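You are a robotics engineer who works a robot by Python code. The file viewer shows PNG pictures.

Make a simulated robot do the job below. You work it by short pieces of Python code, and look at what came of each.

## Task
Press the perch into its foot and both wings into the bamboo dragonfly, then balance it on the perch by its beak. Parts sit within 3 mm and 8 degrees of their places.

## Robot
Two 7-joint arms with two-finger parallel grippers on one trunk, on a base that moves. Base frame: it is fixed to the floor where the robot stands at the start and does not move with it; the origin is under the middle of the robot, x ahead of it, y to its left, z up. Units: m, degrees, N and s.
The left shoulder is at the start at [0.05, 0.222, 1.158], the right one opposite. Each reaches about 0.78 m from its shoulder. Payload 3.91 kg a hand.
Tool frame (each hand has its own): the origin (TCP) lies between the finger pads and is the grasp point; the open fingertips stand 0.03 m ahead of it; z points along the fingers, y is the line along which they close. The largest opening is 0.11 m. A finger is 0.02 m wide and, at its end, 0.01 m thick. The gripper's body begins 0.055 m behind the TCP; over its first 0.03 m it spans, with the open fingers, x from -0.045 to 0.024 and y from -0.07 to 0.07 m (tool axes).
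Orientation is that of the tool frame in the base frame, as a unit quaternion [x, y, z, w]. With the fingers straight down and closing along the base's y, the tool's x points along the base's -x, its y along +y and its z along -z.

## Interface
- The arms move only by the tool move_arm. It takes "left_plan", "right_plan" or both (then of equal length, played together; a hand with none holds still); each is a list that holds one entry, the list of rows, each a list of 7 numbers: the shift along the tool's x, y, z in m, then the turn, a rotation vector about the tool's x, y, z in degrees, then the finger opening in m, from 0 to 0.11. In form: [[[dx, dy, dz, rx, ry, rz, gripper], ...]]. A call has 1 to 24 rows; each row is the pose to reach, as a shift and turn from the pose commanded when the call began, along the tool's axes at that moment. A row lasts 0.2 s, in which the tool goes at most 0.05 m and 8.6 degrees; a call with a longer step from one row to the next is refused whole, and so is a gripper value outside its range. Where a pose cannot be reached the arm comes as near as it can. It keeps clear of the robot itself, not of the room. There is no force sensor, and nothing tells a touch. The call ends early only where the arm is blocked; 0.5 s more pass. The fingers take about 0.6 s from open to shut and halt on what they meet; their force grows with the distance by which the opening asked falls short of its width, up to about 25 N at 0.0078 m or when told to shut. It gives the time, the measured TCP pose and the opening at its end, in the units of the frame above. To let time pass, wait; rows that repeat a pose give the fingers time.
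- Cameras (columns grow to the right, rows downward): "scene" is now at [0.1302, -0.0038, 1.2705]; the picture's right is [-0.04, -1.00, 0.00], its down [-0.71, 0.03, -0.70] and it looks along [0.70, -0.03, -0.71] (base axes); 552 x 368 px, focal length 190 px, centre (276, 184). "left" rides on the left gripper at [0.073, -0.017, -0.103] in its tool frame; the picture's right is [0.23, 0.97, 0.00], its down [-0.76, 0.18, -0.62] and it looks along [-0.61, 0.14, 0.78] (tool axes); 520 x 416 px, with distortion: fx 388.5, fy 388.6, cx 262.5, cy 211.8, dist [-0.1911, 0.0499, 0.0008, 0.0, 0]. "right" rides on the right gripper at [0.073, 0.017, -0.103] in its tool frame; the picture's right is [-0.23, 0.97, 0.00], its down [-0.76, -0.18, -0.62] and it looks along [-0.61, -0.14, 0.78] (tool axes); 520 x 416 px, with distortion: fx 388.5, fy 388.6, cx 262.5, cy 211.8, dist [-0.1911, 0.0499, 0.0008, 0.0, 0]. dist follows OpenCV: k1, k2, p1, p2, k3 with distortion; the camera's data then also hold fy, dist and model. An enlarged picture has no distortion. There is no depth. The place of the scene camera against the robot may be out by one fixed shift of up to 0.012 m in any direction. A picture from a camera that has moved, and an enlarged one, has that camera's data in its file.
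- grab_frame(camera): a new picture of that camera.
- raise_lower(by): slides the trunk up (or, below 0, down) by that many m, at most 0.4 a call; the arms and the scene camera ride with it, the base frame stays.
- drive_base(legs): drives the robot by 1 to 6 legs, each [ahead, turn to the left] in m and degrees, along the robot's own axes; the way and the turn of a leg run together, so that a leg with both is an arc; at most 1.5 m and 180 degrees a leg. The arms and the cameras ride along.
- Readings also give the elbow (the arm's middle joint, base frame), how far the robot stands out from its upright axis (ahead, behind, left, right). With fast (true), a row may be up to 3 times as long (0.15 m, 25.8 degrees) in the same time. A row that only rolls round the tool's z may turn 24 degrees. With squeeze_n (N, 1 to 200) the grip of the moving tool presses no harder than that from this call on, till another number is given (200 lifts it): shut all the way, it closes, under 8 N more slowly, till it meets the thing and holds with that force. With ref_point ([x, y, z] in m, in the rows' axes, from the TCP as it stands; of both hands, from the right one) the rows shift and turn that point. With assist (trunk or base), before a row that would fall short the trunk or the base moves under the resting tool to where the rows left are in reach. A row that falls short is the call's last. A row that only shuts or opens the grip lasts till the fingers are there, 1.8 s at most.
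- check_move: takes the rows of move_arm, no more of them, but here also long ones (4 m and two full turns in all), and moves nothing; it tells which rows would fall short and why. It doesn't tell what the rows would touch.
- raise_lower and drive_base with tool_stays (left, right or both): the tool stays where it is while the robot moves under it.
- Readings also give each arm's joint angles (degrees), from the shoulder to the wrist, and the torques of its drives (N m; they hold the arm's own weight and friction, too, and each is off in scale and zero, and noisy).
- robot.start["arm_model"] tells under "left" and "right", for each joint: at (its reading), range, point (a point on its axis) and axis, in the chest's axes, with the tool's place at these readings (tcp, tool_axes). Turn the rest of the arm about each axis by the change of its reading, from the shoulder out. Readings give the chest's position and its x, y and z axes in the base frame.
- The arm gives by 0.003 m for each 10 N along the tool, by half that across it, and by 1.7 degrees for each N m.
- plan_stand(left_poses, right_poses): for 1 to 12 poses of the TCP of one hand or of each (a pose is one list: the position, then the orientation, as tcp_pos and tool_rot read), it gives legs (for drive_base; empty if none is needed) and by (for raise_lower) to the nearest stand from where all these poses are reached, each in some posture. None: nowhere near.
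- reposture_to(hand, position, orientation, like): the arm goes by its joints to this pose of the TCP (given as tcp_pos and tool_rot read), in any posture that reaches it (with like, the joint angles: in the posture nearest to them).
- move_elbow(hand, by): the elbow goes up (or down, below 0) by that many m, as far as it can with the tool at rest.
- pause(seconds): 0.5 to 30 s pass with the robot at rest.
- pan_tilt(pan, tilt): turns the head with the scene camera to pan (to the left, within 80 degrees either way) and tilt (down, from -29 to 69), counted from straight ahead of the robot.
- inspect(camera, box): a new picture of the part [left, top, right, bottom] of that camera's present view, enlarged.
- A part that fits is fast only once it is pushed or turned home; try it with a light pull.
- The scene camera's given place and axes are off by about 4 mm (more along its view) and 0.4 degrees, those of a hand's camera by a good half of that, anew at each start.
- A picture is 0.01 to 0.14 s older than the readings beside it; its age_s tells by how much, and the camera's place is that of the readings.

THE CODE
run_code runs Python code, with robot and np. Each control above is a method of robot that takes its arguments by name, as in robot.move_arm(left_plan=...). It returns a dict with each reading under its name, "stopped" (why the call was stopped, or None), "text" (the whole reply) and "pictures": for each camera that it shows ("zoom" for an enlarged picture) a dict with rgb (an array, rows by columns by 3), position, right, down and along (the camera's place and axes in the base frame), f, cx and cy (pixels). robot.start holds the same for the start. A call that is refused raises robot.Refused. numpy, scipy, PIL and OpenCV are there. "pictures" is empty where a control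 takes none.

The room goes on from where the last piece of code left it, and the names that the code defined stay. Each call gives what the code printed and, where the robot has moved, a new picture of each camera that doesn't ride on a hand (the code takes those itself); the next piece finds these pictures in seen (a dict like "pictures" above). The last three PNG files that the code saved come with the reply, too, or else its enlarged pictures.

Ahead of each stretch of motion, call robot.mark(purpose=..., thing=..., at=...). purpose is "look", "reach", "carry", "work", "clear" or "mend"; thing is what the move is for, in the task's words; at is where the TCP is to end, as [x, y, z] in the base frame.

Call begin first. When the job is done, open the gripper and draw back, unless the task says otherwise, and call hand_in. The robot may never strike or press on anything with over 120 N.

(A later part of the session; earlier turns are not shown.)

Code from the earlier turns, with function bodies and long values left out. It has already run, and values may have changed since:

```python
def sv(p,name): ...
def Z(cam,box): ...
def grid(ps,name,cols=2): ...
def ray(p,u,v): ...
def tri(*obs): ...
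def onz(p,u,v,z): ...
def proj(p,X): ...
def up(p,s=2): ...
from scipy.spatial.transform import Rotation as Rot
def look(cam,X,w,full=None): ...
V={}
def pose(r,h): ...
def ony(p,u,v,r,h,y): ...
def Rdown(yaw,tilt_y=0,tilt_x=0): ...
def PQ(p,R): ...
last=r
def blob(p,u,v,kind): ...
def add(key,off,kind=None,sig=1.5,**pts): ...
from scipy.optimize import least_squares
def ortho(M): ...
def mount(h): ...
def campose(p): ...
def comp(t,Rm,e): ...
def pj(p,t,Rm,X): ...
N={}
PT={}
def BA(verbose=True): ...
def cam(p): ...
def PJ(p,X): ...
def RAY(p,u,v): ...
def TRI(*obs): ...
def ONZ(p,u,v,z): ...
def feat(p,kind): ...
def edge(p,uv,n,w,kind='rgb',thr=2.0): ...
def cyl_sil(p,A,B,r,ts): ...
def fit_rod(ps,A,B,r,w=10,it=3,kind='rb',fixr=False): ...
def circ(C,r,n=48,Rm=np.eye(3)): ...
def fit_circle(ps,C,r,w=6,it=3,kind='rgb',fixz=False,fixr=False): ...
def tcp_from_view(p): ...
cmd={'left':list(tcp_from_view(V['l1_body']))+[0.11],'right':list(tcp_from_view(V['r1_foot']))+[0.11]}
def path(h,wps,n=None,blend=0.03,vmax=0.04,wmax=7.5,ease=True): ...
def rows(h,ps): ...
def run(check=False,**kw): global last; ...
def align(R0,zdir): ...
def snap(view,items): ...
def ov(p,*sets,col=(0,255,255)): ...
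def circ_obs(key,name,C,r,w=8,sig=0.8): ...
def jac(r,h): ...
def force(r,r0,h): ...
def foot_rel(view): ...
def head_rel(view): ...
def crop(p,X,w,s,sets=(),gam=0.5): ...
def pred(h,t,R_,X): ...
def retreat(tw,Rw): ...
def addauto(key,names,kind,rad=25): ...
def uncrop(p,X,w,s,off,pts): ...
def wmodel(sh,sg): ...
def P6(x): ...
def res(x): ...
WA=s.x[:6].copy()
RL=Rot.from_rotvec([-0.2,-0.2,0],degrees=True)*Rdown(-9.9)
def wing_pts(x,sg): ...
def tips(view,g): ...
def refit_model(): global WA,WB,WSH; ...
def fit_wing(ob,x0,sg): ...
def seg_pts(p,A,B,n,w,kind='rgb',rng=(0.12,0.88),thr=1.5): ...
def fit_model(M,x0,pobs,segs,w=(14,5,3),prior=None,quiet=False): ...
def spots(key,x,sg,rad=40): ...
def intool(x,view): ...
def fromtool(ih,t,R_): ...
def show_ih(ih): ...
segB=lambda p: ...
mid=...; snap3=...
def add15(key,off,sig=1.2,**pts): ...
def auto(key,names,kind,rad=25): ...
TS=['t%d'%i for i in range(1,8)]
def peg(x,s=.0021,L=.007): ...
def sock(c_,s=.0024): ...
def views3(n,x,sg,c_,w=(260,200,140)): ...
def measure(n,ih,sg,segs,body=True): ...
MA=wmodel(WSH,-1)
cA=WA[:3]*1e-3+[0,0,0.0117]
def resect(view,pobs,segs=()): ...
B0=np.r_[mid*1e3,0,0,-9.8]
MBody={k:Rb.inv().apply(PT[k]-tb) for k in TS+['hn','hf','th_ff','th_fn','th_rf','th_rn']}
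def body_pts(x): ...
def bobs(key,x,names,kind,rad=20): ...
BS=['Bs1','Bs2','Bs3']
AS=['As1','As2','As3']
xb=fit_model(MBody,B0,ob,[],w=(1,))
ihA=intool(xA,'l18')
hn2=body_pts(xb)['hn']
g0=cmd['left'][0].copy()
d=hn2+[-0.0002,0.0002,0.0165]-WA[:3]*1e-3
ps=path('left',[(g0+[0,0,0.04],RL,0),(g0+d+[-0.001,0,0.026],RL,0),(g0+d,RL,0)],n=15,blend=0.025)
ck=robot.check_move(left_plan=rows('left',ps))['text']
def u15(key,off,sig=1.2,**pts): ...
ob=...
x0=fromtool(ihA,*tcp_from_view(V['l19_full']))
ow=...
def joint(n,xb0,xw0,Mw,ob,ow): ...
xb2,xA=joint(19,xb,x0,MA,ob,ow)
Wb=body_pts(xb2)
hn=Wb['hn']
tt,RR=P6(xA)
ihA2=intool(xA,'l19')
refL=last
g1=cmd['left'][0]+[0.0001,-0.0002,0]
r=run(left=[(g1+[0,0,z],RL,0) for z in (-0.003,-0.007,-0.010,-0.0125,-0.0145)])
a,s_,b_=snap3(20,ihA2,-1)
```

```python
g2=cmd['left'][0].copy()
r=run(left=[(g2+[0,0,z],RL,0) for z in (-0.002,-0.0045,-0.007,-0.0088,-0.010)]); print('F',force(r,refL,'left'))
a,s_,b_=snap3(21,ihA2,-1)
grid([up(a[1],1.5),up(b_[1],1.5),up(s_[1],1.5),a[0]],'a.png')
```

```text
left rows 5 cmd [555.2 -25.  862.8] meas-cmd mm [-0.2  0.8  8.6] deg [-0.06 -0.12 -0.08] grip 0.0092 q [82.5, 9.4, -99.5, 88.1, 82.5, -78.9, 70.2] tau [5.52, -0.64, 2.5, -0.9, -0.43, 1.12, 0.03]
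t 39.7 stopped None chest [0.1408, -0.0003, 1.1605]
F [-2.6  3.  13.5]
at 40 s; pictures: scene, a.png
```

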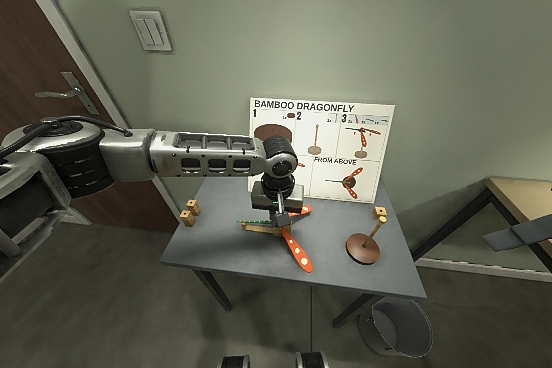

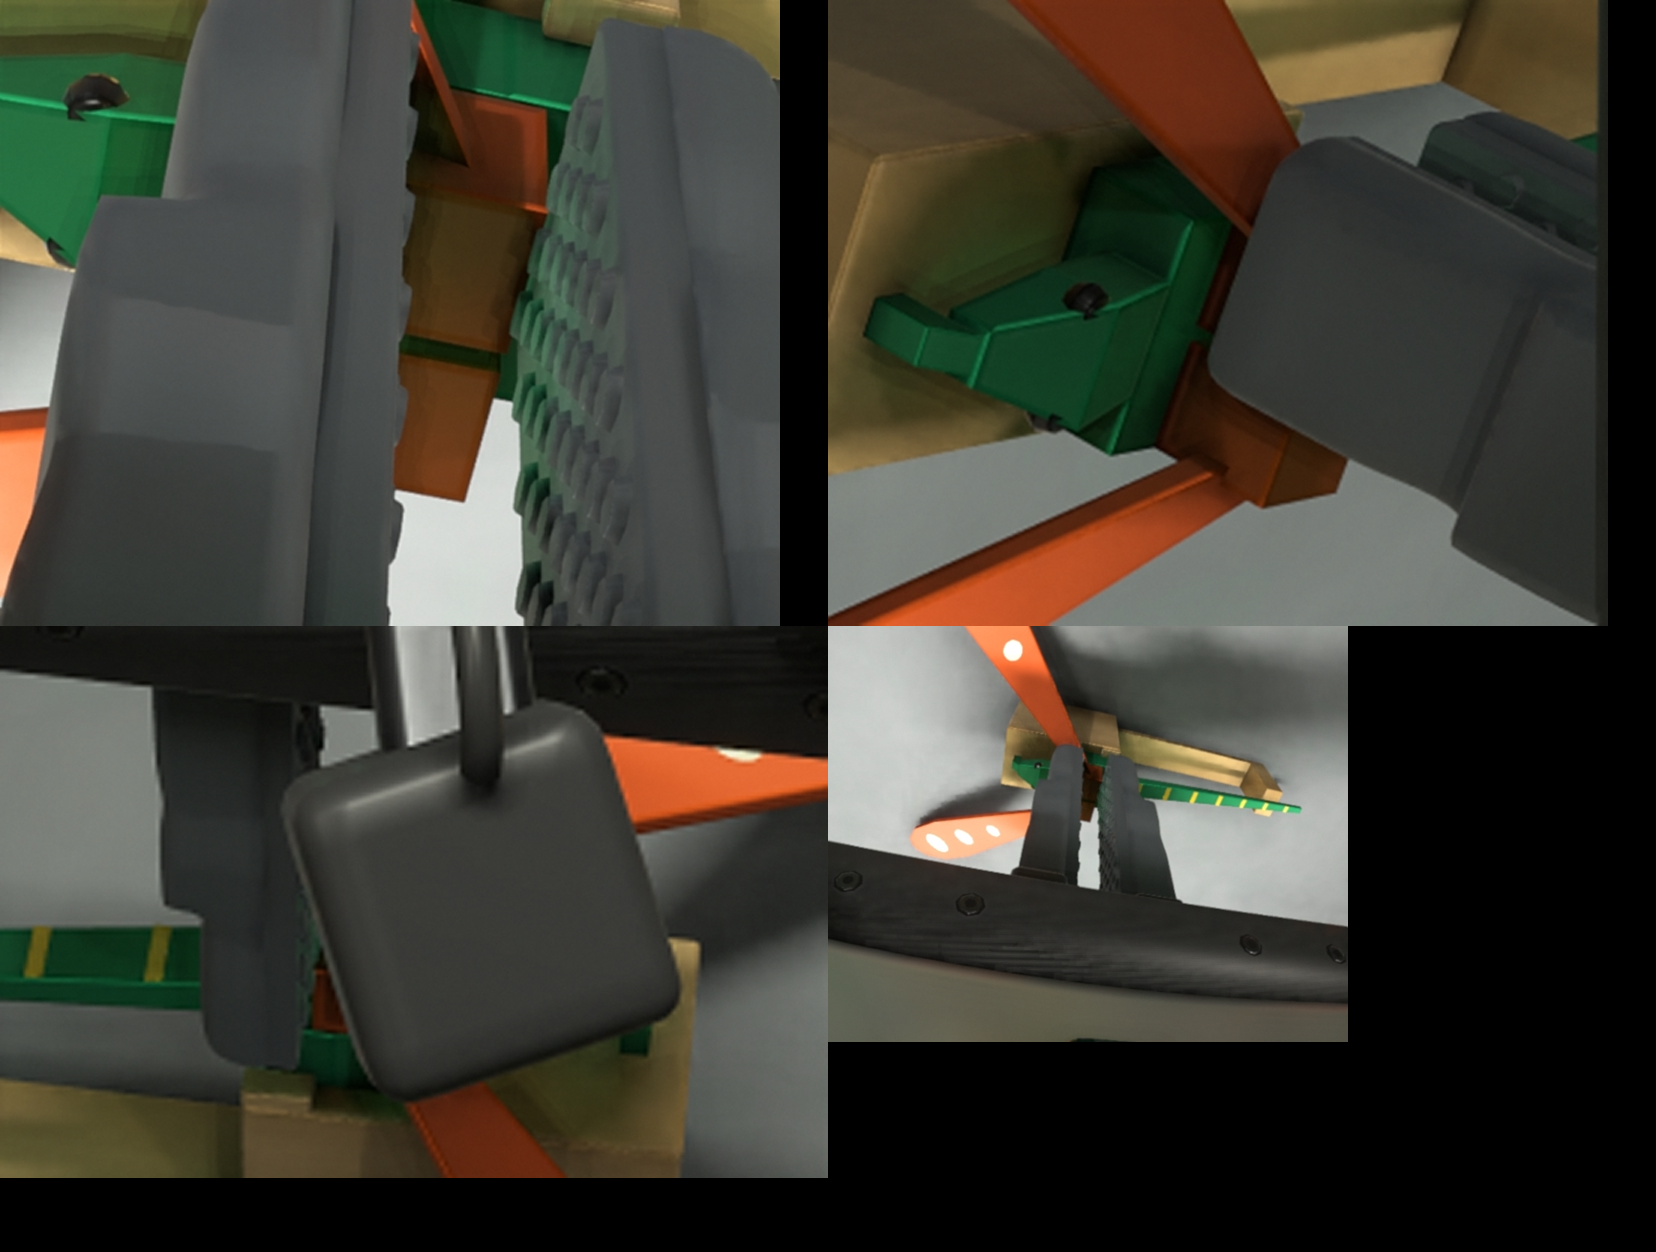

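```python
g3=cmd['left'][0].copy()
robot.mark(purpose="work",thing="near wing: light pull",at=list(map(float,g3+[0,0,0.011])))
r=run(left=[(g3+[0,0,z],RL,0) for z in (0.004,0.008,0.011)]); print('F',force(r,refL,'left'))
a,s_,b_=snap3(22,ihA2,-1)
xg=xb2+[0,0,4,0,0,0]; Wb=body_pts(xg)
snap('l22',dict(wb=(Wb['Bs2'],150),head=(mid+[0,-0.025,0],110))); snap('s22',dict(wb=(Wb['Bs2'],50))); snap('r22',dict(wb=(Wb['Bs2'],80)))
grid([up(V['l22_head'],1.5),up(b_[1],1.5),up(s_[3],1.5),a[0]],'a.png')
```

```text
left rows 3 cmd [555.2 -25.  873.8] meas-cmd mm [0.5 0.1 2. ] deg [ 0.07 -0.02  0.03] grip 0.0092 q [82.8, 9.6, -99.0, 88.5, 83.0, -79.4, 70.2] tau [10.82, 0.34, 6.02, 0.68, 0.01, -0.06, 0.05]
t 40.7 stopped None chest [0.1429, 0.0004, 1.1595]
F [ 2.1 -3.6 -4.8]
at 41 s; pictures: scene, a.png
```

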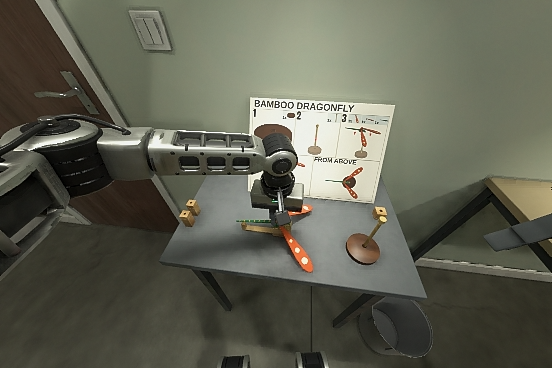

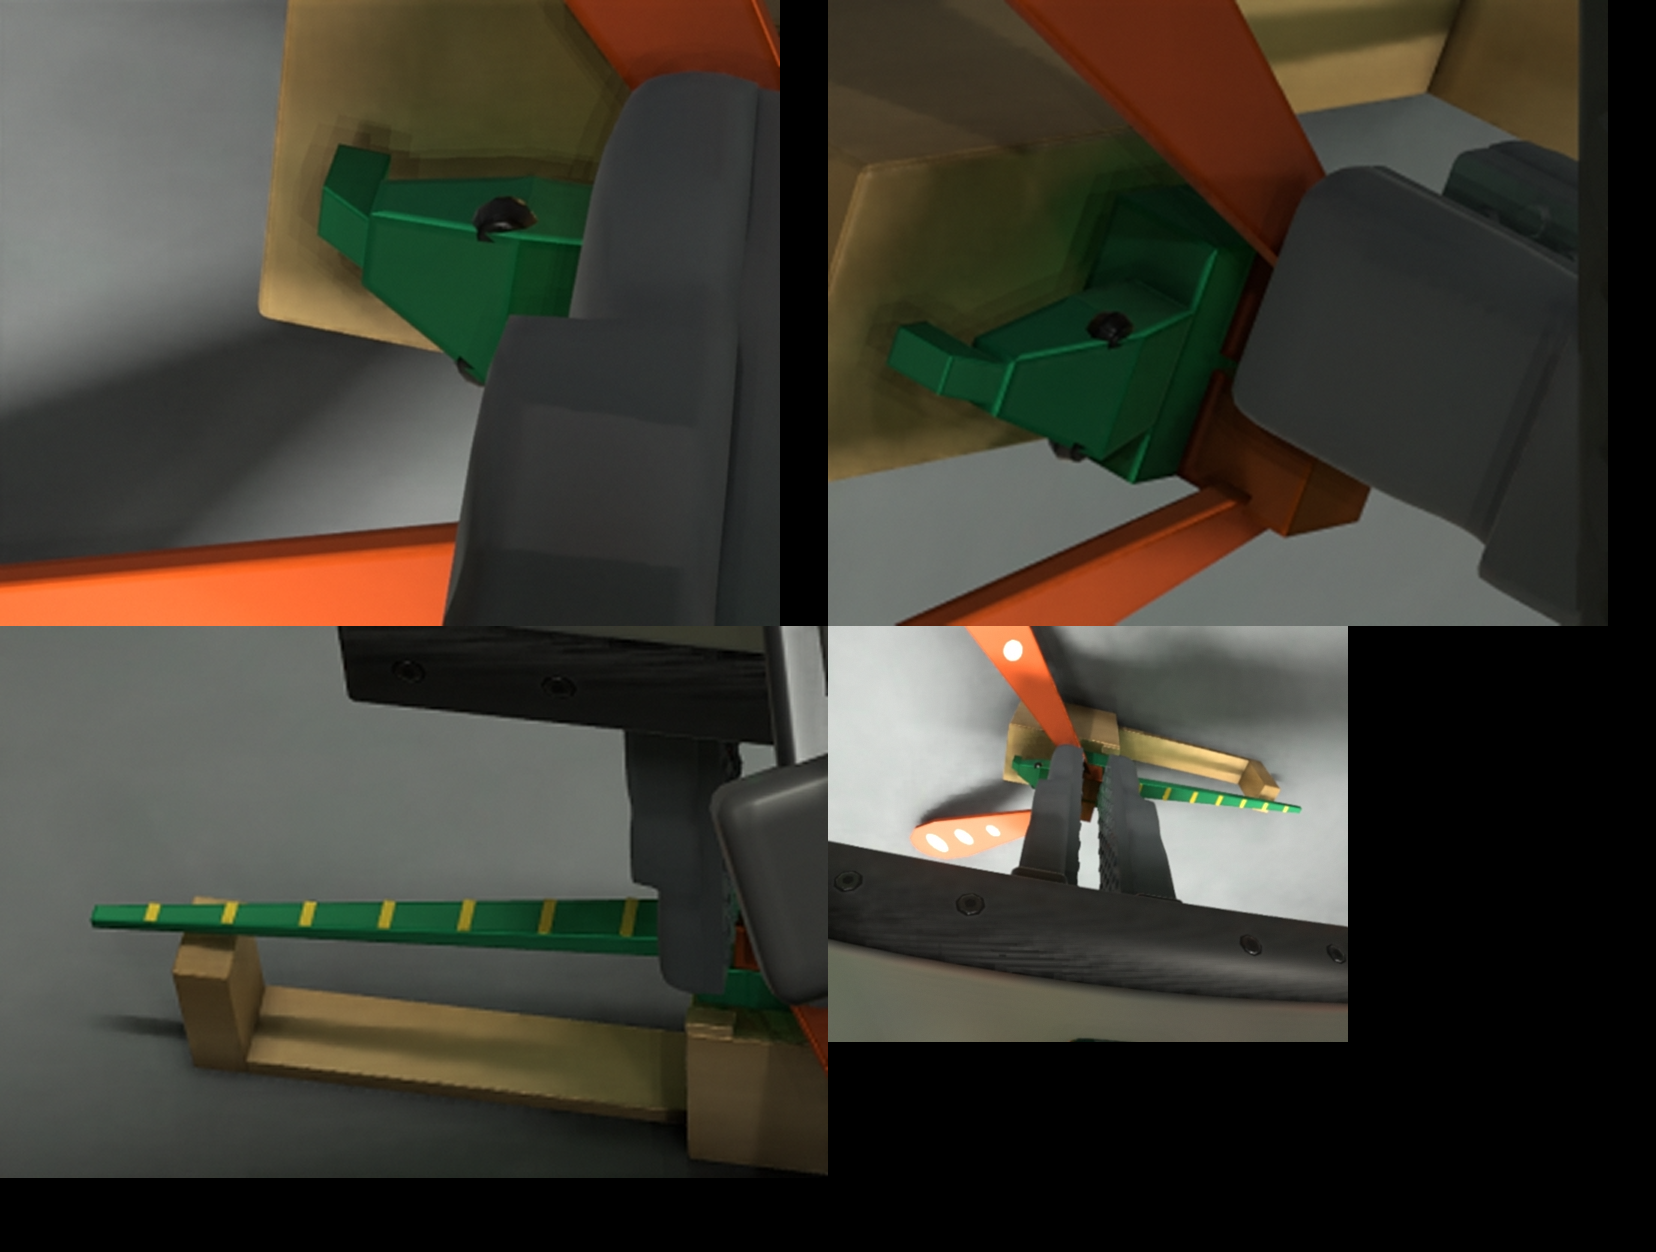

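```python
def t15(*o): return TRI(*[(V[k],(u-off[0]+.5)/1.5-.5,(v-off[1]+.5)/1.5-.5) for k,off,u,v in o])
tb,Rb=P6(B0)
nf,e1=t15(('r12_body',(828,0),858,316),('s12_body',(0,626),654,1049)); nr,e2=t15(('r12_body',(828,0),879,310),('s12_body',(0,626),624,1046))
print(Rb.inv().apply(nf-tb)*1e3,e1,Rb.inv().apply(nr-tb)*1e3,e2)
ff=ONZ(V['r12_body'],(845-828+.5)/1.5-.5,(350+.5)/1.5-.5,nf[2]); print(Rb.inv().apply(ff-tb)*1e3)
MBody['k_nf']=Rb.inv().apply(nf-tb); MBody['k_nr']=Rb.inv().apply(nr-tb); MBody['k_ff']=Rb.inv().apply(ff-tb)
MBody['beak']=(MBody['k_nr']+MBody['k_ff'])/2; print('beak',MBody['beak']*1e3)
def fit_all(n,x0,ob):
    def res(x):
        o=[]; tb,Rb=P6(x[:6])
        for i,k in enumerate('lsr'):
            N['%s%d'%(k,n)]=x[6+6*i:12+6*i]; o.append(x[6+6*i:12+6*i]/[.6,.6,.6,.12,.12,.12])
        o+=[(PJ(p,tb+Rb.apply(MBody[m]) if m in MBody else PT[m])-[u,v])/s for p,m,u,v,s in ob]
        return np.concatenate(o)
    s=least_squares(res,np.r_[x0,np.zeros(18)],loss='soft_l1',f_scale=1.5); res(s.x)
    rr=s.fun[18:].reshape(-1,2); print('rms',rr.std().round(2),[(o[0]['view'],o[1],q.round(1).tolist()) for o,q in zip(ob,rr) if np.abs(q).max()>3],'body',s.x[:6].round(2)); return s.x[:6]
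ob=bobs('l22_tail',xg,TS[1:],'stripe')+bobs('l22_wb',xg,BS,'spot',30)+bobs('l22_w',xg,AS[:1],'spot',30)+bobs('s22_tail',xg,TS,'stripe')+bobs('s22_w',xg,AS,'spot',30)+bobs('s22_wb',xg,BS[1:],'spot',30)+bobs('r22_wb',xg,BS[:2],'spot',30)+bobs('r22_w',xg,AS,'spot',30)
ob+=u15('l22_head',(0,0),k_nf=(339,146),k_nr=(390,155))+u15('r22_body',(828,0),c_fn=(863,169),k_nf=(902,327))
xd=fit_all(22,xg,ob)
ihD=intool(xd,'l22'); show_ih(ihD)
t,R_=tcp_from_view(V['l22_full']); print('tcp-cmd',(t-cmd['left'][0])*1e3,(R_*cmd['left'][1].inv()).as_rotvec(degrees=True))
Wd=body_pts(xd); print('beak',Wd['beak']*1e3,'perch',PT['pt2']*1e3)
grid([up(ov(V[k],list(Wd.values())),1.5) for k in ('l22_head','r22_body','l22_body','s22_body')],'a.png')
```

```text
[ -1.68928636 -32.59453517 -10.9109006 ] [0.09, 0.09] [ -1.41341101 -29.18120147 -11.57214429] [0.01, 0.01]
[  1.3805655  -32.78239486 -10.9109006 ]
beak [ -0.01642276 -30.98179816 -11.24152245]
rms 0.57 [] body [565.71 -25.77 834.93   0.03  -0.02  -9.8 ]
in tool [-11.19  -0.06  38.7 ] [0.28 0.02 0.28]
tcp-cmd [-0.49984022  1.46572504 -0.13202486] [-0.05824674  0.20478877 -0.17510913]
beak [560.42195931 -56.29293679 823.67685905] perch [ 502.12714082 -250.21689364  924.57196891]
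at 41 s; pictures: a.png
```

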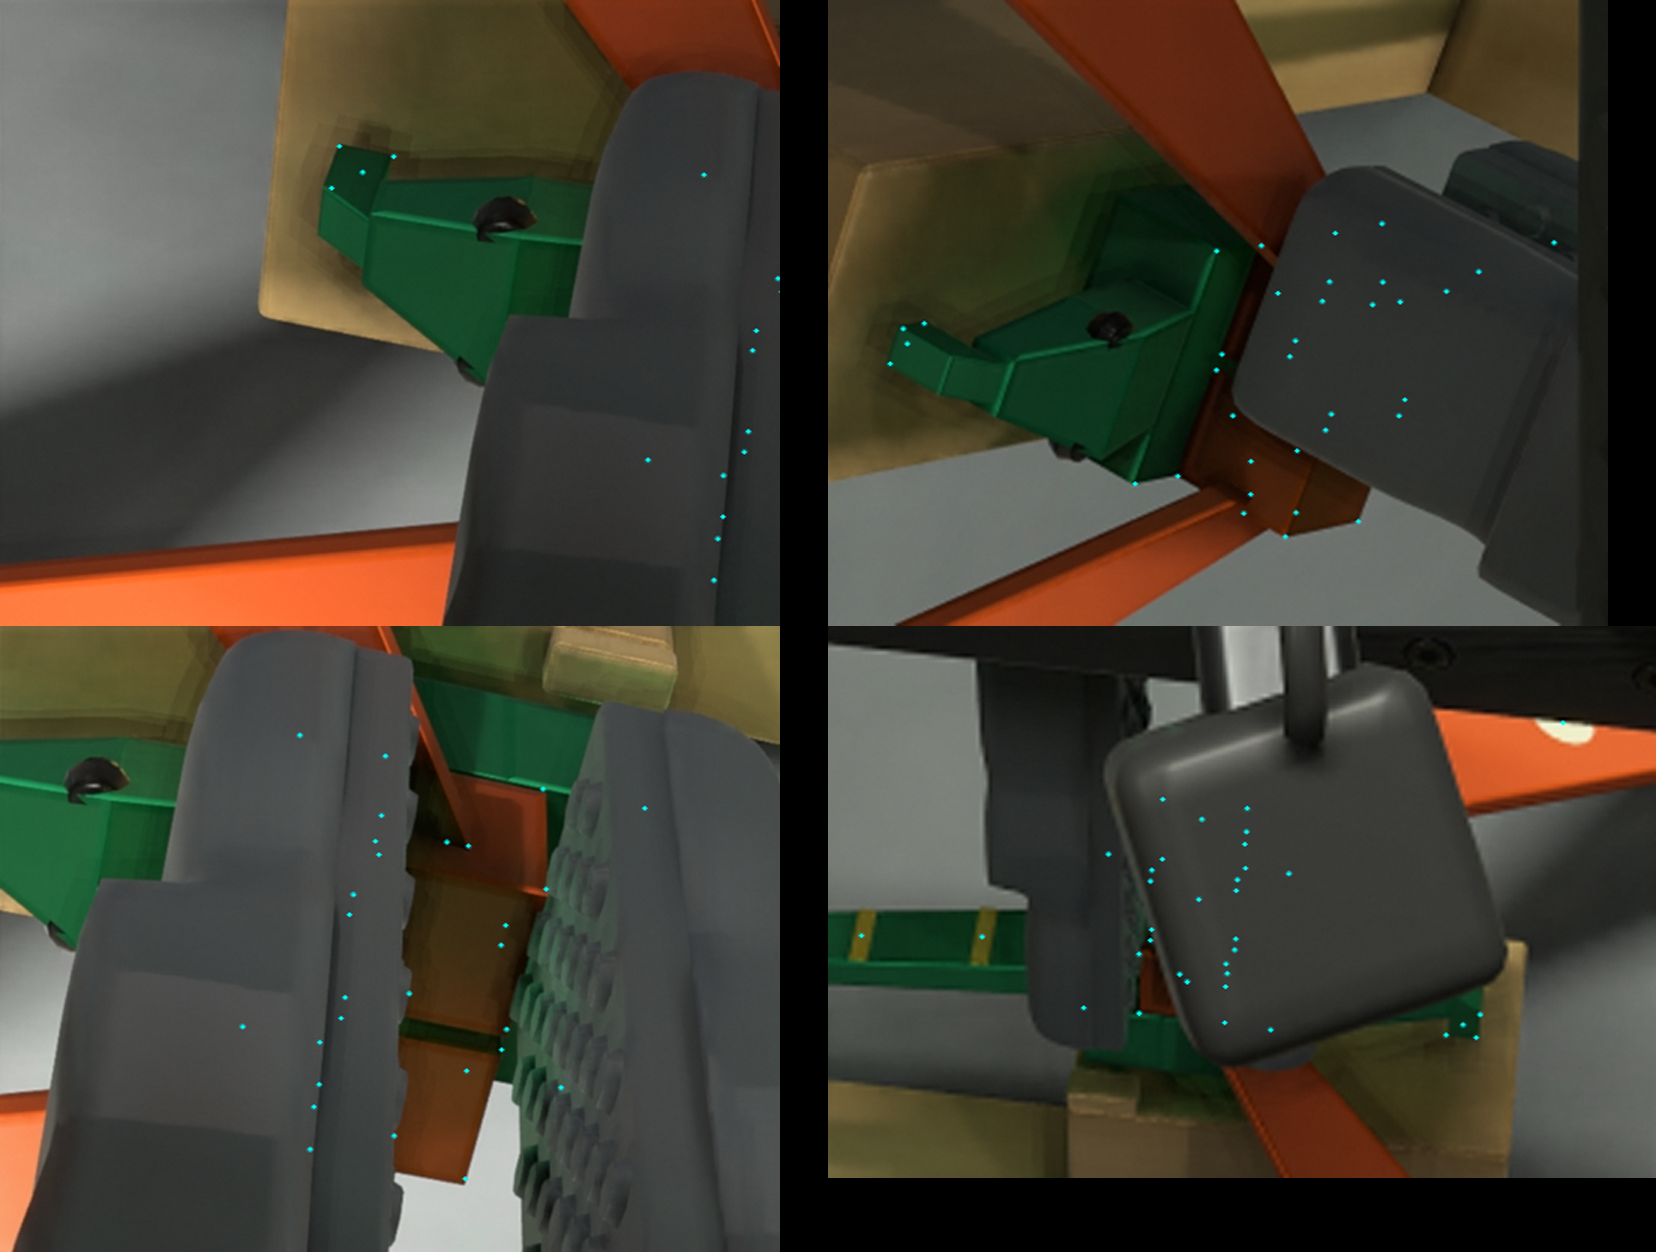

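```python
g0=cmd['left'][0].copy(); d=PT['pt2']+[0,0,0.006]-Wd['beak']
ps=path('left',[(g0+[0,0,0.06],RL,0),(g0+d+[0.004,0.012,0.028],RL,0),(g0+d,RL,0)],n=18,blend=0.04)
print(np.array([p[0]-g0-d for p in ps]).round(4))
ck=robot.check_move(left_plan=rows('left',ps))['text']; print(ck)
def snapD(n,x):
    W=body_pts(x); k=W['beak']
    a=snap('l%d'%n,dict(head=(k+[0,0.003,0],90),wb=(W['Bs2'],150),w=(W['As1'],110),tail=(W['t4'],200)))
    s_=snap('s%d'%n,dict(head=(k,26),wb=(W['Bs2'],56),w=(W['As2'],70),tail=(W['t4'],70),foot=(PT['frim'],60),ph=([0.609,-0.34,0.80],40),cr=([0.56,-0.04,0.81],40)))
    b_=snap('r%d'%n,dict(head=(k,70),wb=(W['Bs2'],110),w=(W['As2'],150),tail=(W['t3'],110),foot=(PT['frim'],140)))
    return a,s_,b_
if ck.startswith('every'):
    robot.mark(purpose="carry",thing="bamboo dragonfly",at=list(map(float,g0+d-[0,0,0.006])))
    run(left=ps)
    xg=xd+np.r_[d*1e3,0,0,0]
    a,s_,b_=snapD(23,xg)
    grid([up(a[1],1.5),up(b_[1],1.5),up(s_[1],1.5),b_[0]],'a.png')
    grid([a[2],a[3],a[4],s_[2],s_[3],s_[4],b_[2],b_[3],b_[4]],'b.png',3)
```

```text
[[ 0.0583  0.1939 -0.1044]
 [ 0.0583  0.1939 -0.0973]
 [ 0.0583  0.1939 -0.0862]
 [ 0.0582  0.1936 -0.0717]
 [ 0.0566  0.1882 -0.0554]
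 [ 0.0527  0.1751 -0.0414]
 [ 0.0472  0.1569 -0.0317]
 [ 0.0412  0.1368 -0.0234]
 [ 0.0351  0.1162 -0.0149]
 [ 0.0289  0.0956 -0.0064]
 [ 0.0229  0.0754  0.0019]
 [ 0.0172  0.0564  0.0097]
 [ 0.012   0.0387  0.0167]
 [ 0.0071  0.0225  0.0206]
 [ 0.003   0.0091  0.0181]
 [ 0.0012  0.0037  0.0087]
 [ 0.0003  0.001   0.0023]
 [ 0.      0.      0.    ]]
left hand would fall short: row 15, 16, 17, 18 (row 15: joint 2 at its end (1 is at the shoulder); short by 0.009 m and 0.0 degrees; no clear posture reaches the last pose from here; it does with the tool turned by [-15.0, 3.0, 0.0] degrees about the base axes; with assist the robot looks for a place from which the rows are in reach)
at 41 s; pictures: scene
```

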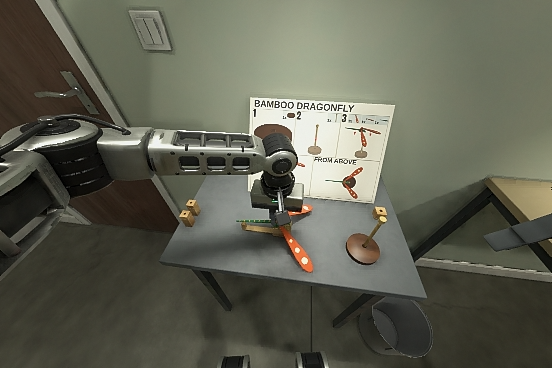

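```python
offL=np.array([-0.5,1.4,-0.3])*1e-3
bk=ihD[0]+ihD[1].apply(MBody['beak']); print(bk)
def carry(dyaw,h=0.006,n=18):
    Rn=Rot.from_euler('z',dyaw,degrees=True)*RL; e=PT['pt2']+[0,0,h]-Rn.apply(bk)-offL
    u=(g0-e)*[1,1,0]; u/=np.linalg.norm(u)
    return path('left',[(g0+[0,0,0.06],RL,0),(e+u*0.01+[0,0,0.028],Rn,0),(e,Rn,0)],n=n,blend=0.04)
for dy in (-15,-25,-35,-45,-60,-75):
    ps=carry(dy,0.0); print(dy,ps[-1][0].round(4),end=' '); run(check=True,left=ps)
e=carry(0,0)[-1][0]
print(robot.plan_stand(left_poses=[PQ(e,RL),PQ(e+[0,0,0.05],RL)])['text'])
```

```text
[-0.01131983 -0.0309863   0.05009665]
-15 [ 0.5053 -0.2185  0.9748] left hand would fall short: row 15, 16, 17, 18 (row 15: joint 2 at its end (1 is at the shoulder); short by 0.01 m and 1.0 degrees; no clear posture reaches the last pose from here; it does with the tool turned by [-14.0, 6.0, 0.0] degrees about the base axes; with assist the robot looks for a place from which the rows are in reach)
-25 [ 0.511  -0.2195  0.9748] left hand would fall short: row 15, 16, 17, 18 (row 15: joint 2 at its end (1 is at the shoulder); short by 0.013 m and 1.0 degrees; no clear posture reaches the last pose from here; it does with the tool turned by [-12.0, 9.0, 0.0] degrees about the base axes; with assist the robot looks for a place from which the rows are in reach)
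-35 [ 0.5164 -0.2214  0.9748] left hand would fall short: row 15, 16, 17, 18 (row 15: joint 2 at its end (1 is at the shoulder); short by 0.016 m and 2.0 degrees; no clear posture reaches the last pose from here; it does with the tool turned by [-11.0, 11.0, 0.0] degrees about the base axes; with assist the robot looks for a place from which the rows are in reach)
-45 [ 0.5215 -0.2243  0.9748] left hand would fall short: row 15, 16, 17, 18 (row 15: joint 2 at its end (1 is at the shoulder); short by 0.018 m and 3.0 degrees; no clear posture reaches the last pose from here; it does with the tool turned by [-12.0, -9.0, 0.0] degrees about the base axes; with assist the robot looks for a place from which the rows are in reach)
-60 [ 0.5279 -0.2301  0.9748] left hand would fall short: row 14, 15, 16, 17, 18 (row 14: joint 2 at its end (1 is at the shoulder); short by 0.007 m and 2.0 degrees; no clear posture reaches the last pose from here; it does with the tool turned by [-14.0, -5.0, 0.0] degrees about the base axes; with assist the robot looks for a place from which the rows are in reach)
-75 [ 0.5326 -0.2374  0.9748] left hand would fall short: row 14, 15, 16, 17, 18 (row 14: joint 2 at its end (1 is at the shoulder); short by 0.014 m and 5.0 degrees; no clear posture reaches the last pose from here; it does with the tool turned by [-15.0, -1.0, 0.0] degrees about the base axes; with assist the robot looks for a place from which the rows are in reach)
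legs: [[0.0, -45.0], [0.1061, 0.0], [0.0, 45.0]]
by: 0.0
at 41 s; pictures: scene
```

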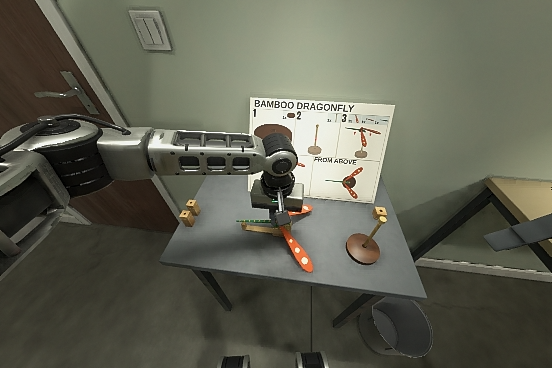

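```python
up_=g0+[0,0,0.122]
ps=path('left',[(up_,RL,0)],n=7)
ck=robot.check_move(left_plan=rows('left',ps))['text']; print(ck)
if ck.startswith('every'):
    robot.mark(purpose="carry",thing="bamboo dragonfly",at=[0.503,-0.218,0.975])
    run(left=ps)
    a=snap('l23',dict(head=(Wd['beak']+[0,0.003,0.122],90)))
    r=robot.drive_base(legs=[[0,-12]]); print(r['text']); last=r
    a2=snap('l24',{}); b2=snap('r24',{})
    t,R_=tcp_from_view(a2[0]); print(t,(R_*Rdown(0).inv()).as_euler('xyz',degrees=True))
    grid([a[0],a2[0],b2[0]],'a.png',3)
```

```text
every row is in reach
left rows 7 cmd [555.2 -25.  995.8] meas-cmd mm [-0.8  1.8  0.7] deg [ 0.07 -0.02  0.03] grip 0.0092 q [94.2, 10.8, -89.7, 91.4, 94.0, -90.7, 70.8] tau [10.36, 0.73, 5.88, -1.2, 0.1, -0.11, -0.06]
t 42.6 stopped None chest [0.1429, 0.0004, 1.1596]
t: 43.8
left_tcp_pos: [0.5398, -0.1109, 0.998]
left_tool_rot: [0.191, 0.982, -0.003, 0.001]
left_gripper_width: 0.0092
left_joint angles: [94.1, 10.7, -89.7, 91.4, 94.0, -90.7, 70.9]
left_joint torques: [10.24, 1.27, 6.15, -0.43, 0.01, 0.1, 0.03]
left_elbow: [0.5322, 0.1809, 1.1812]
right_tcp_pos: [0.3183, -0.4053, 1.0308]
right_tool_rot: [-0.007, 0.955, 0.281, 0.09]
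right_gripper_width: 0.1093
right_joint angles: [131.1, 113.3, -113.5, 123.1, -61.9, 97.8, -172.4]
right_joint torques: [2.39, -5.47, 5.47, 0.6, 0.36, -0.28, 0.03]
right_elbow: [0.0151, -0.4878, 1.0898]
trunk travel left (down, up): [-0.401, 0.081]
robot x, y, heading: [0.1419, -0.0007, -12.0]
stands out: [0.459, 0.293, 0.309, 0.56]
chest position: [0.1431, 0.0006, 1.1596]
chest axes: [[0.9777, -0.2101, -0.0002], [0.2101, 0.9777, -0.0003], [0.0002, 0.0002, 1.0]]
head pan, tilt: [-2.4, 45.4]
[ 0.53915719 -0.10971204  0.99485221] [ -0.28287763  -0.0277568  -21.94593201]
at 44 s; pictures: scene, a.png
```

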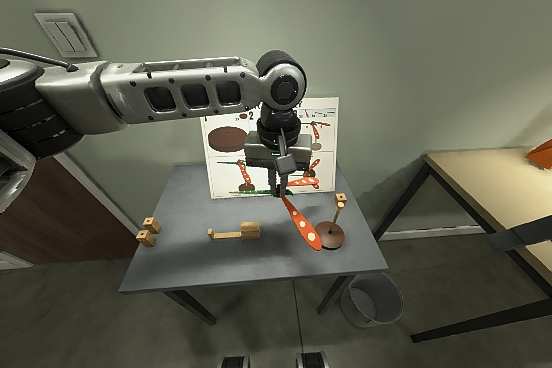

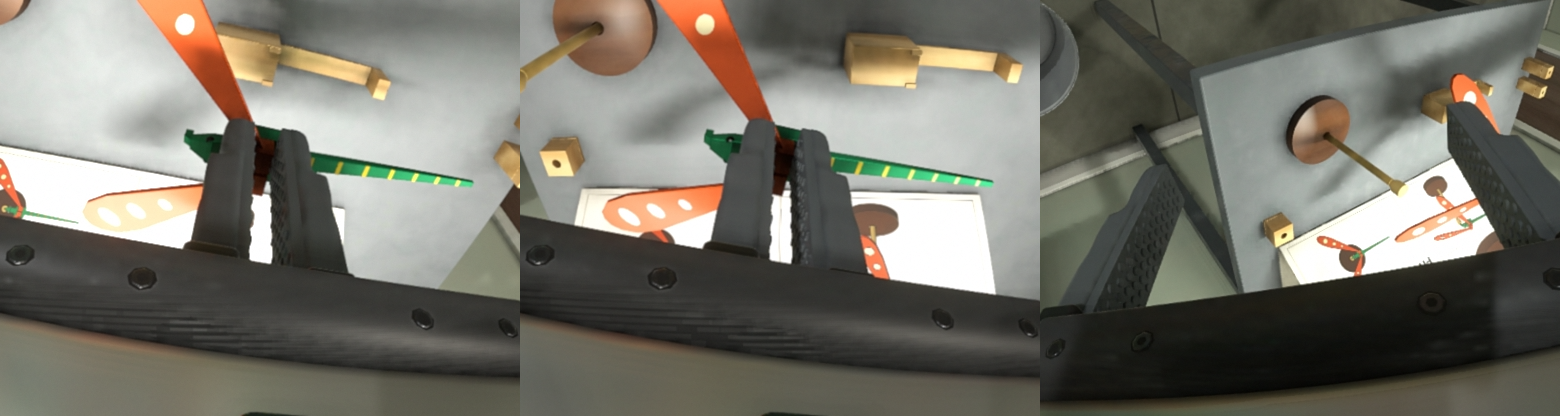

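```python
RL2=Rot.from_euler('z',-12.05,degrees=True)*RL
cmd['left']=[np.array([0.5394,-0.1101,0.9953]),RL2,0.0]
cmd['right']=[np.array(last['right_tcp_pos']),Rot.from_quat(last['right_tool_rot']),0.11]
g0=cmd['left'][0].copy(); e=PT['pt2']+[0,0,0.006]-RL2.apply(bk)
ps=path('left',[(np.r_[e[:2]+[0.002,0.006],0.9965],RL2,0),(e,RL2,0)],n=10,blend=0.02)
print(np.array([p[0]-e for p in ps]).round(4))
ck=robot.check_move(left_plan=rows('left',ps))['text']; print(ck)
if ck.startswith('every'):
    run(left=ps)
    xg=fromtool(ihD,e,RL2)
    a,s_,b_=snapD(25,xg)
    grid([up(a[1],1.5),up(b_[1],1.5),up(s_[1],1.5),b_[0]],'a.png')
    grid([a[2],a[3],a[4],s_[2],s_[3],s_[4],b_[2],b_[3],b_[4]],'b.png',3)
```

```text
[[0.0352 0.1037 0.0148]
 [0.0323 0.095  0.0149]
 [0.0279 0.0822 0.0151]
 [0.0226 0.0666 0.0152]
 [0.0169 0.0497 0.0154]
 [0.0111 0.0327 0.0156]
 [0.0058 0.0172 0.0154]
 [0.0017 0.0052 0.0112]
 [0.0004 0.0012 0.0031]
 [0.     0.     0.    ]]
every row is in reach
left rows 10 cmd [ 503.1 -217.   980.5] meas-cmd mm [0.3 0.4 1. ] deg [-0.1   0.22 -0.06] grip 0.0092 q [92.8, -10.7, -90.9, 71.2, 93.0, -89.2, 72.1] tau [9.61, 1.81, 5.63, -0.27, -0.19, 0.15, 0.03]
t 46.3 stopped None chest [0.1429, 0.0004, 1.1599]
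at 46 s; pictures: scene, a.png, b.png
```

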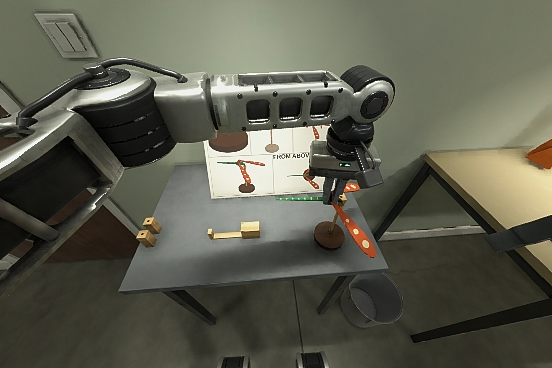

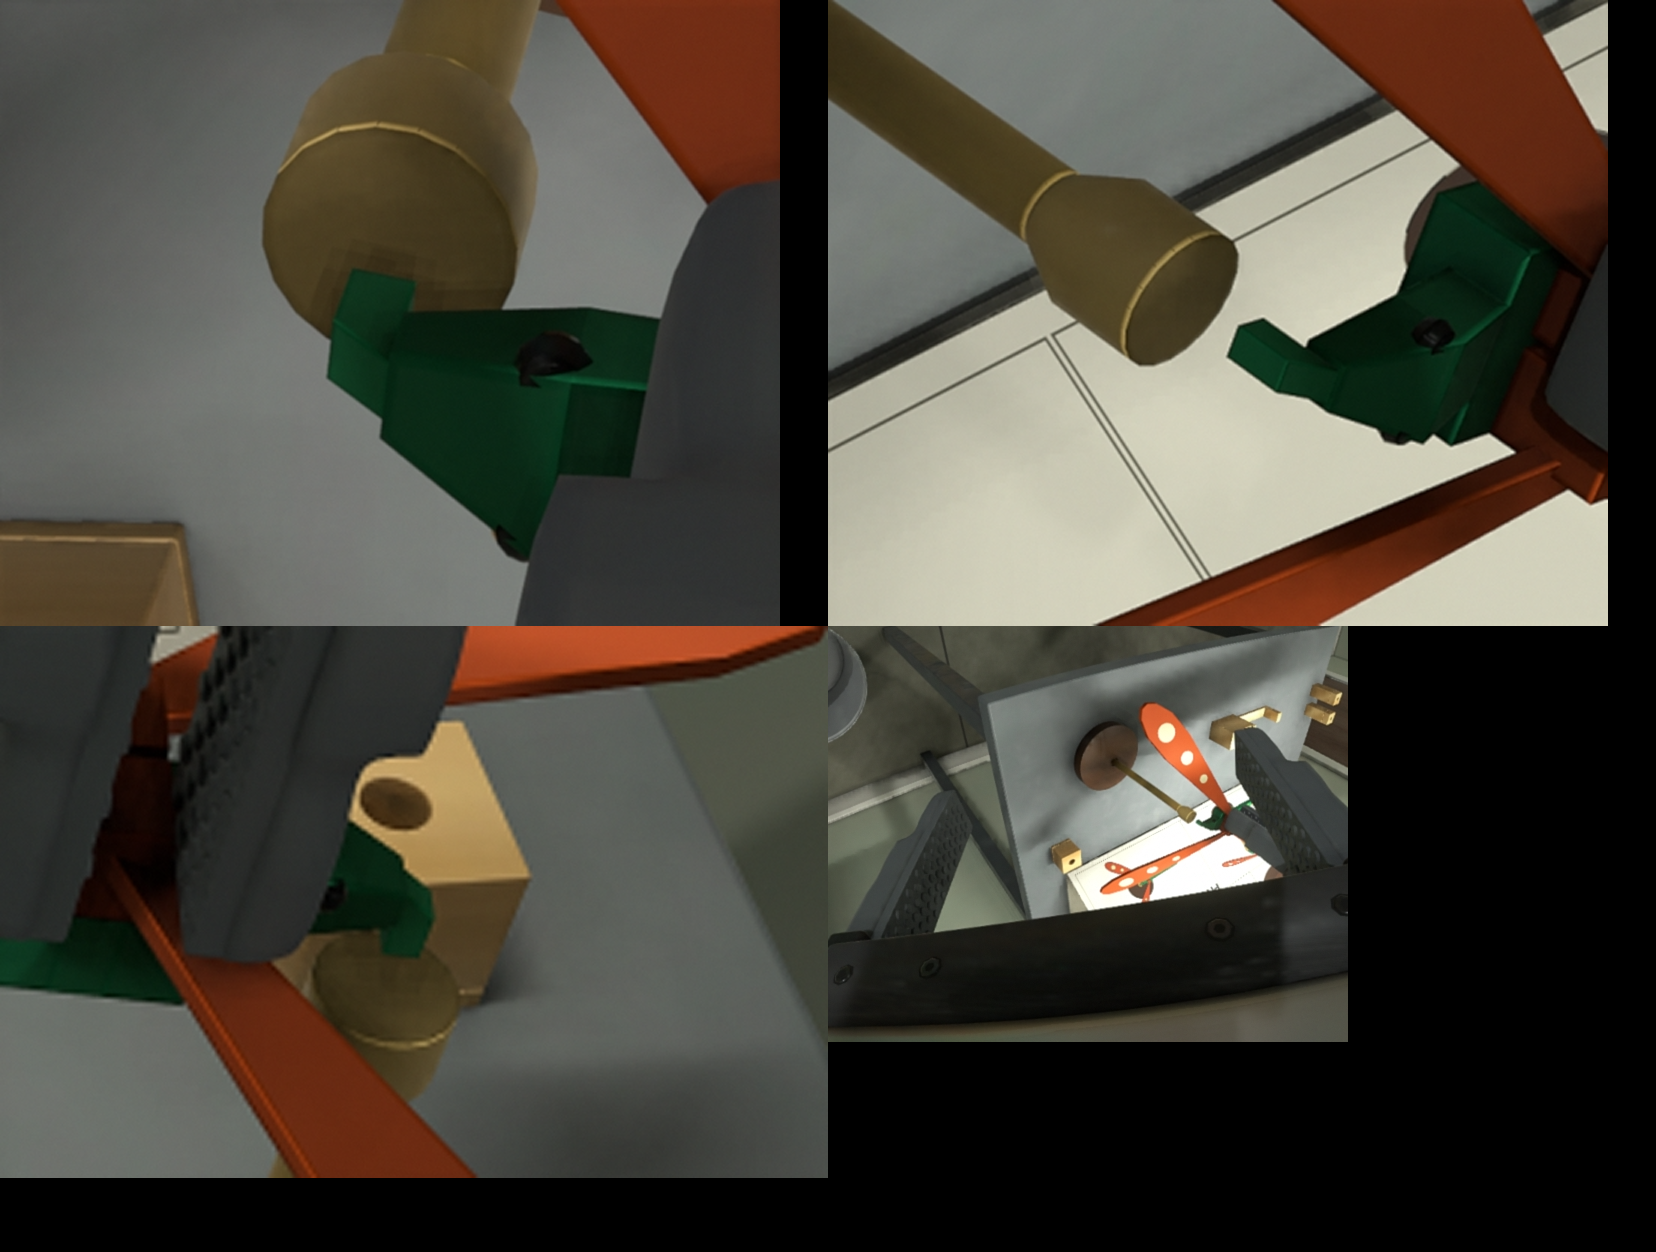

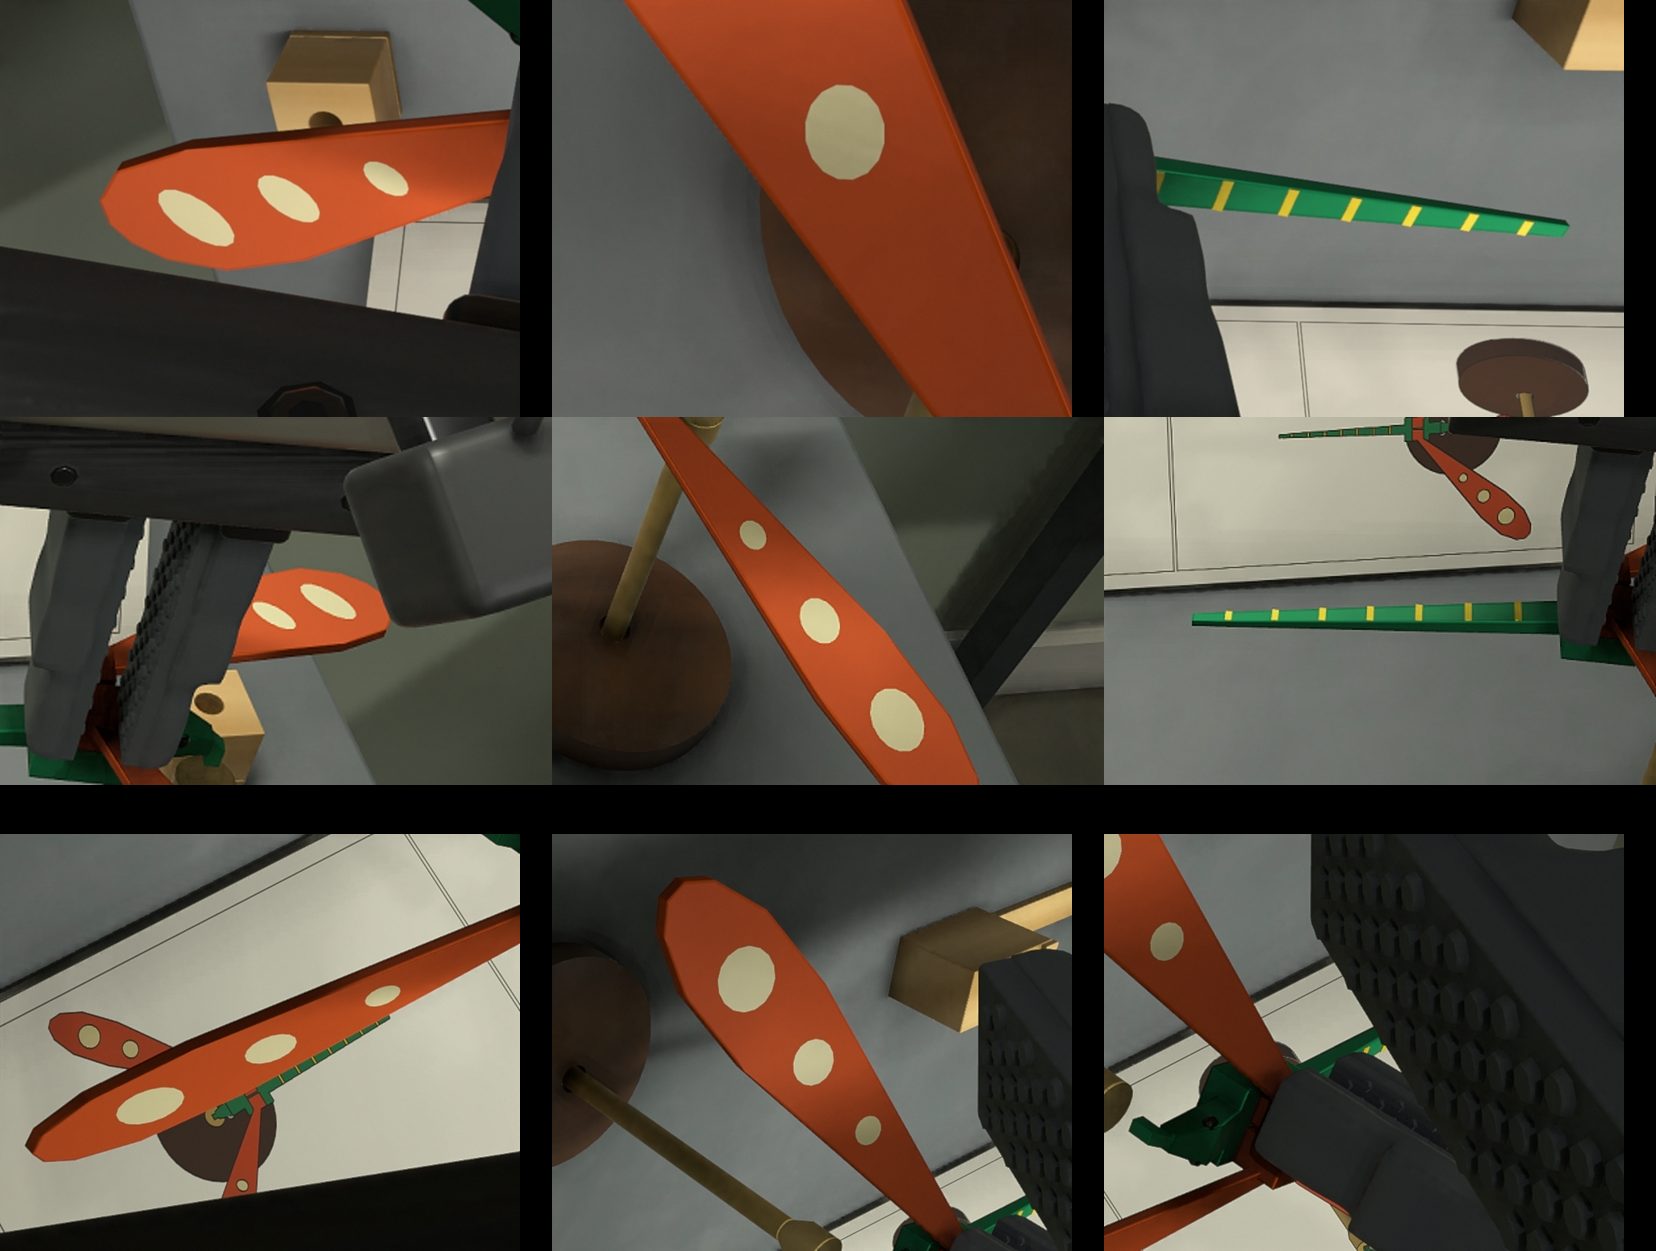

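```python
def top_obs(key,w=10):
    p=V[key]; c_,_=fit_circle([p],PT['pt2'],.00707,w=w,fixz=True,fixr=True); u,v=PJ(p,c_); return [(p,'pt2',u,v,0.8)]
ob=bobs('l25_tail',xg,TS[1:],'stripe')+bobs('l25_wb',xg,BS,'spot',30)+bobs('l25_w',xg,AS[:1],'spot',40)+bobs('s25_tail',xg,TS[1:],'stripe')+bobs('s25_w',xg,AS,'spot',30)+bobs('s25_wb',xg,BS[1:],'spot',30)+bobs('r25_wb',xg,BS,'spot',30)+bobs('r25_w',xg,AS,'spot',30)
ob+=u15('l25_head',(0,0),k_nf=(352,268),k_nr=(415,281))+u15('r25_head',(828,0),k_nf=(1239,326),k_ff=(1228,356),k_nr=(1264,318))+u15('s25_head',(0,626),k_nr=(382,954),k_nf=(419,957))
ob0=ob+u15('l25_head',(0,0),3,pt2=(390,238))+u15('r25_head',(828,0),3,pt2=(1181,299))+u15('s25_head',(0,626),3,pt2=(386,990))
xd=fit_all(25,xg,ob0)
ob+=top_obs('l25_head',8)+top_obs('r25_head',5)+top_obs('s25_head',5)
xd=fit_all(25,xd,ob); Wd=body_pts(xd)
print('beak-perch',(Wd['beak']-PT['pt2'])*1e3); show_ih(intool(xd,'l25'))
t,R_=tcp_from_view(V['l25_full']); print('tcp-cmd',(t-cmd['left'][0])*1e3)
grid([ov(V[k],[Wd[q] for q in ('k_nf','k_nr','k_ff')],circ(PT['pt2'],.00707,20),[PT['pt2']]) for k in ('l25_head','r25_head','s25_head')],'a.png',3)
```

```text
rms 0.94 [('r25', 'As1', [-0.4, 5.3])] body [ 513.89 -220.83  942.65    0.12   -0.07  -21.75]
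circle fit: n 39 med 0.77
circle fit: n 48 med 0.87
circle fit: n 46 med 0.84
rms 0.93 [('r25', 'As1', [-0.4, 5.0])] body [ 513.35 -220.77  942.91    0.09   -0.02  -21.74]
beak-perch [-0.2610043   0.68805501  7.04517023]
in tool [-11.14  -0.09  38.71] [ 0.32 -0.01  0.32]
tcp-cmd [0.02778149 0.68429432 1.08241924]
at 46 s; pictures: a.png
```

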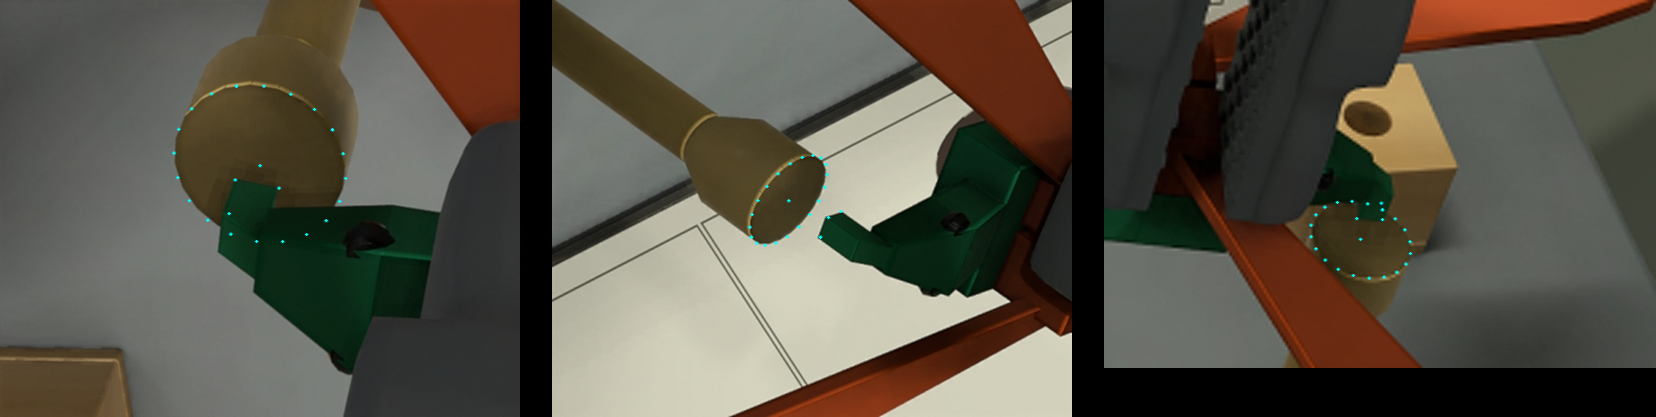

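```python
g1=cmd['left'][0]+[0.00025,-0.0007,0]
run(left=[(g1+[0,0,z],RL2,0) for z in (-0.002,-0.0042,-0.0058,-0.0067)])
xg=xd+[0.25,-0.7,-6.7,0,0,0]
def measureD(n,xg,rad=30,lhead=True):
    snapD(n,xg); f_=lambda s:s%n
    ob=bobs(f_('l%d_tail'),xg,TS[1:],'stripe')+bobs(f_('l%d_wb'),xg,BS,'spot',rad)+bobs(f_('l%d_w'),xg,AS[:1],'spot',40)+bobs(f_('s%d_tail'),xg,TS[1:],'stripe')+bobs(f_('s%d_w'),xg,AS,'spot',rad)+bobs(f_('s%d_wb'),xg,BS[2:],'spot',rad)+bobs(f_('r%d_wb'),xg,BS,'spot',rad)+bobs(f_('r%d_w'),xg,AS[1:],'spot',rad)
    x=fit_all(n,xg,ob)
    # shift so that the perch's top, as the views give it, falls on its known place
    c_,_=fit_circle([V[f_('l%d_head')],V[f_('r%d_head')],V[f_('s%d_head')]],PT['pt2'],.00707,w=14,it=4,fixr=True)
    W=body_pts(x); print('perch seen',(c_*1e3).round(2),'beak-perch',((W['beak']-c_)*1e3).round(2))
    grid([up(ov(V[f_(k)],[W[q] for q in ('k_nf','k_nr','k_ff')],circ(c_,.00707,20),[c_]),1.5) for k in ('l%d_head','r%d_head','s%d_head')]+[V[f_('r%d_full')]],'a.png')
    return x,c_
xd,c_=measureD(26,xg); show_ih(intool(xd,'l26'))
```

```text
left rows 4 cmd [ 503.3 -217.7  973.8] meas-cmd mm [0.3 0.  0.9] deg [-0.01  0.08 -0.06] grip 0.0092 q [92.1, -10.9, -91.4, 71.0, 92.4, -88.7, 72.0] tau [10.13, 1.31, 5.86, -0.64, -0.1, 0.08, -0.05]
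t 47.3 stopped None chest [0.1429, 0.0004, 1.1599]
rms 0.54 [] body [ 513.12 -221.6   935.18    0.06    0.04  -21.76]
circle fit: n 130 med 0.75
perch seen [ 502.15 -250.21  923.3 ] beak-perch [-0.53 -0.15  0.6 ]
in tool [-11.17  -0.05  38.72] [0.3  0.02 0.31]
at 47 s; pictures: scene, a.png
```

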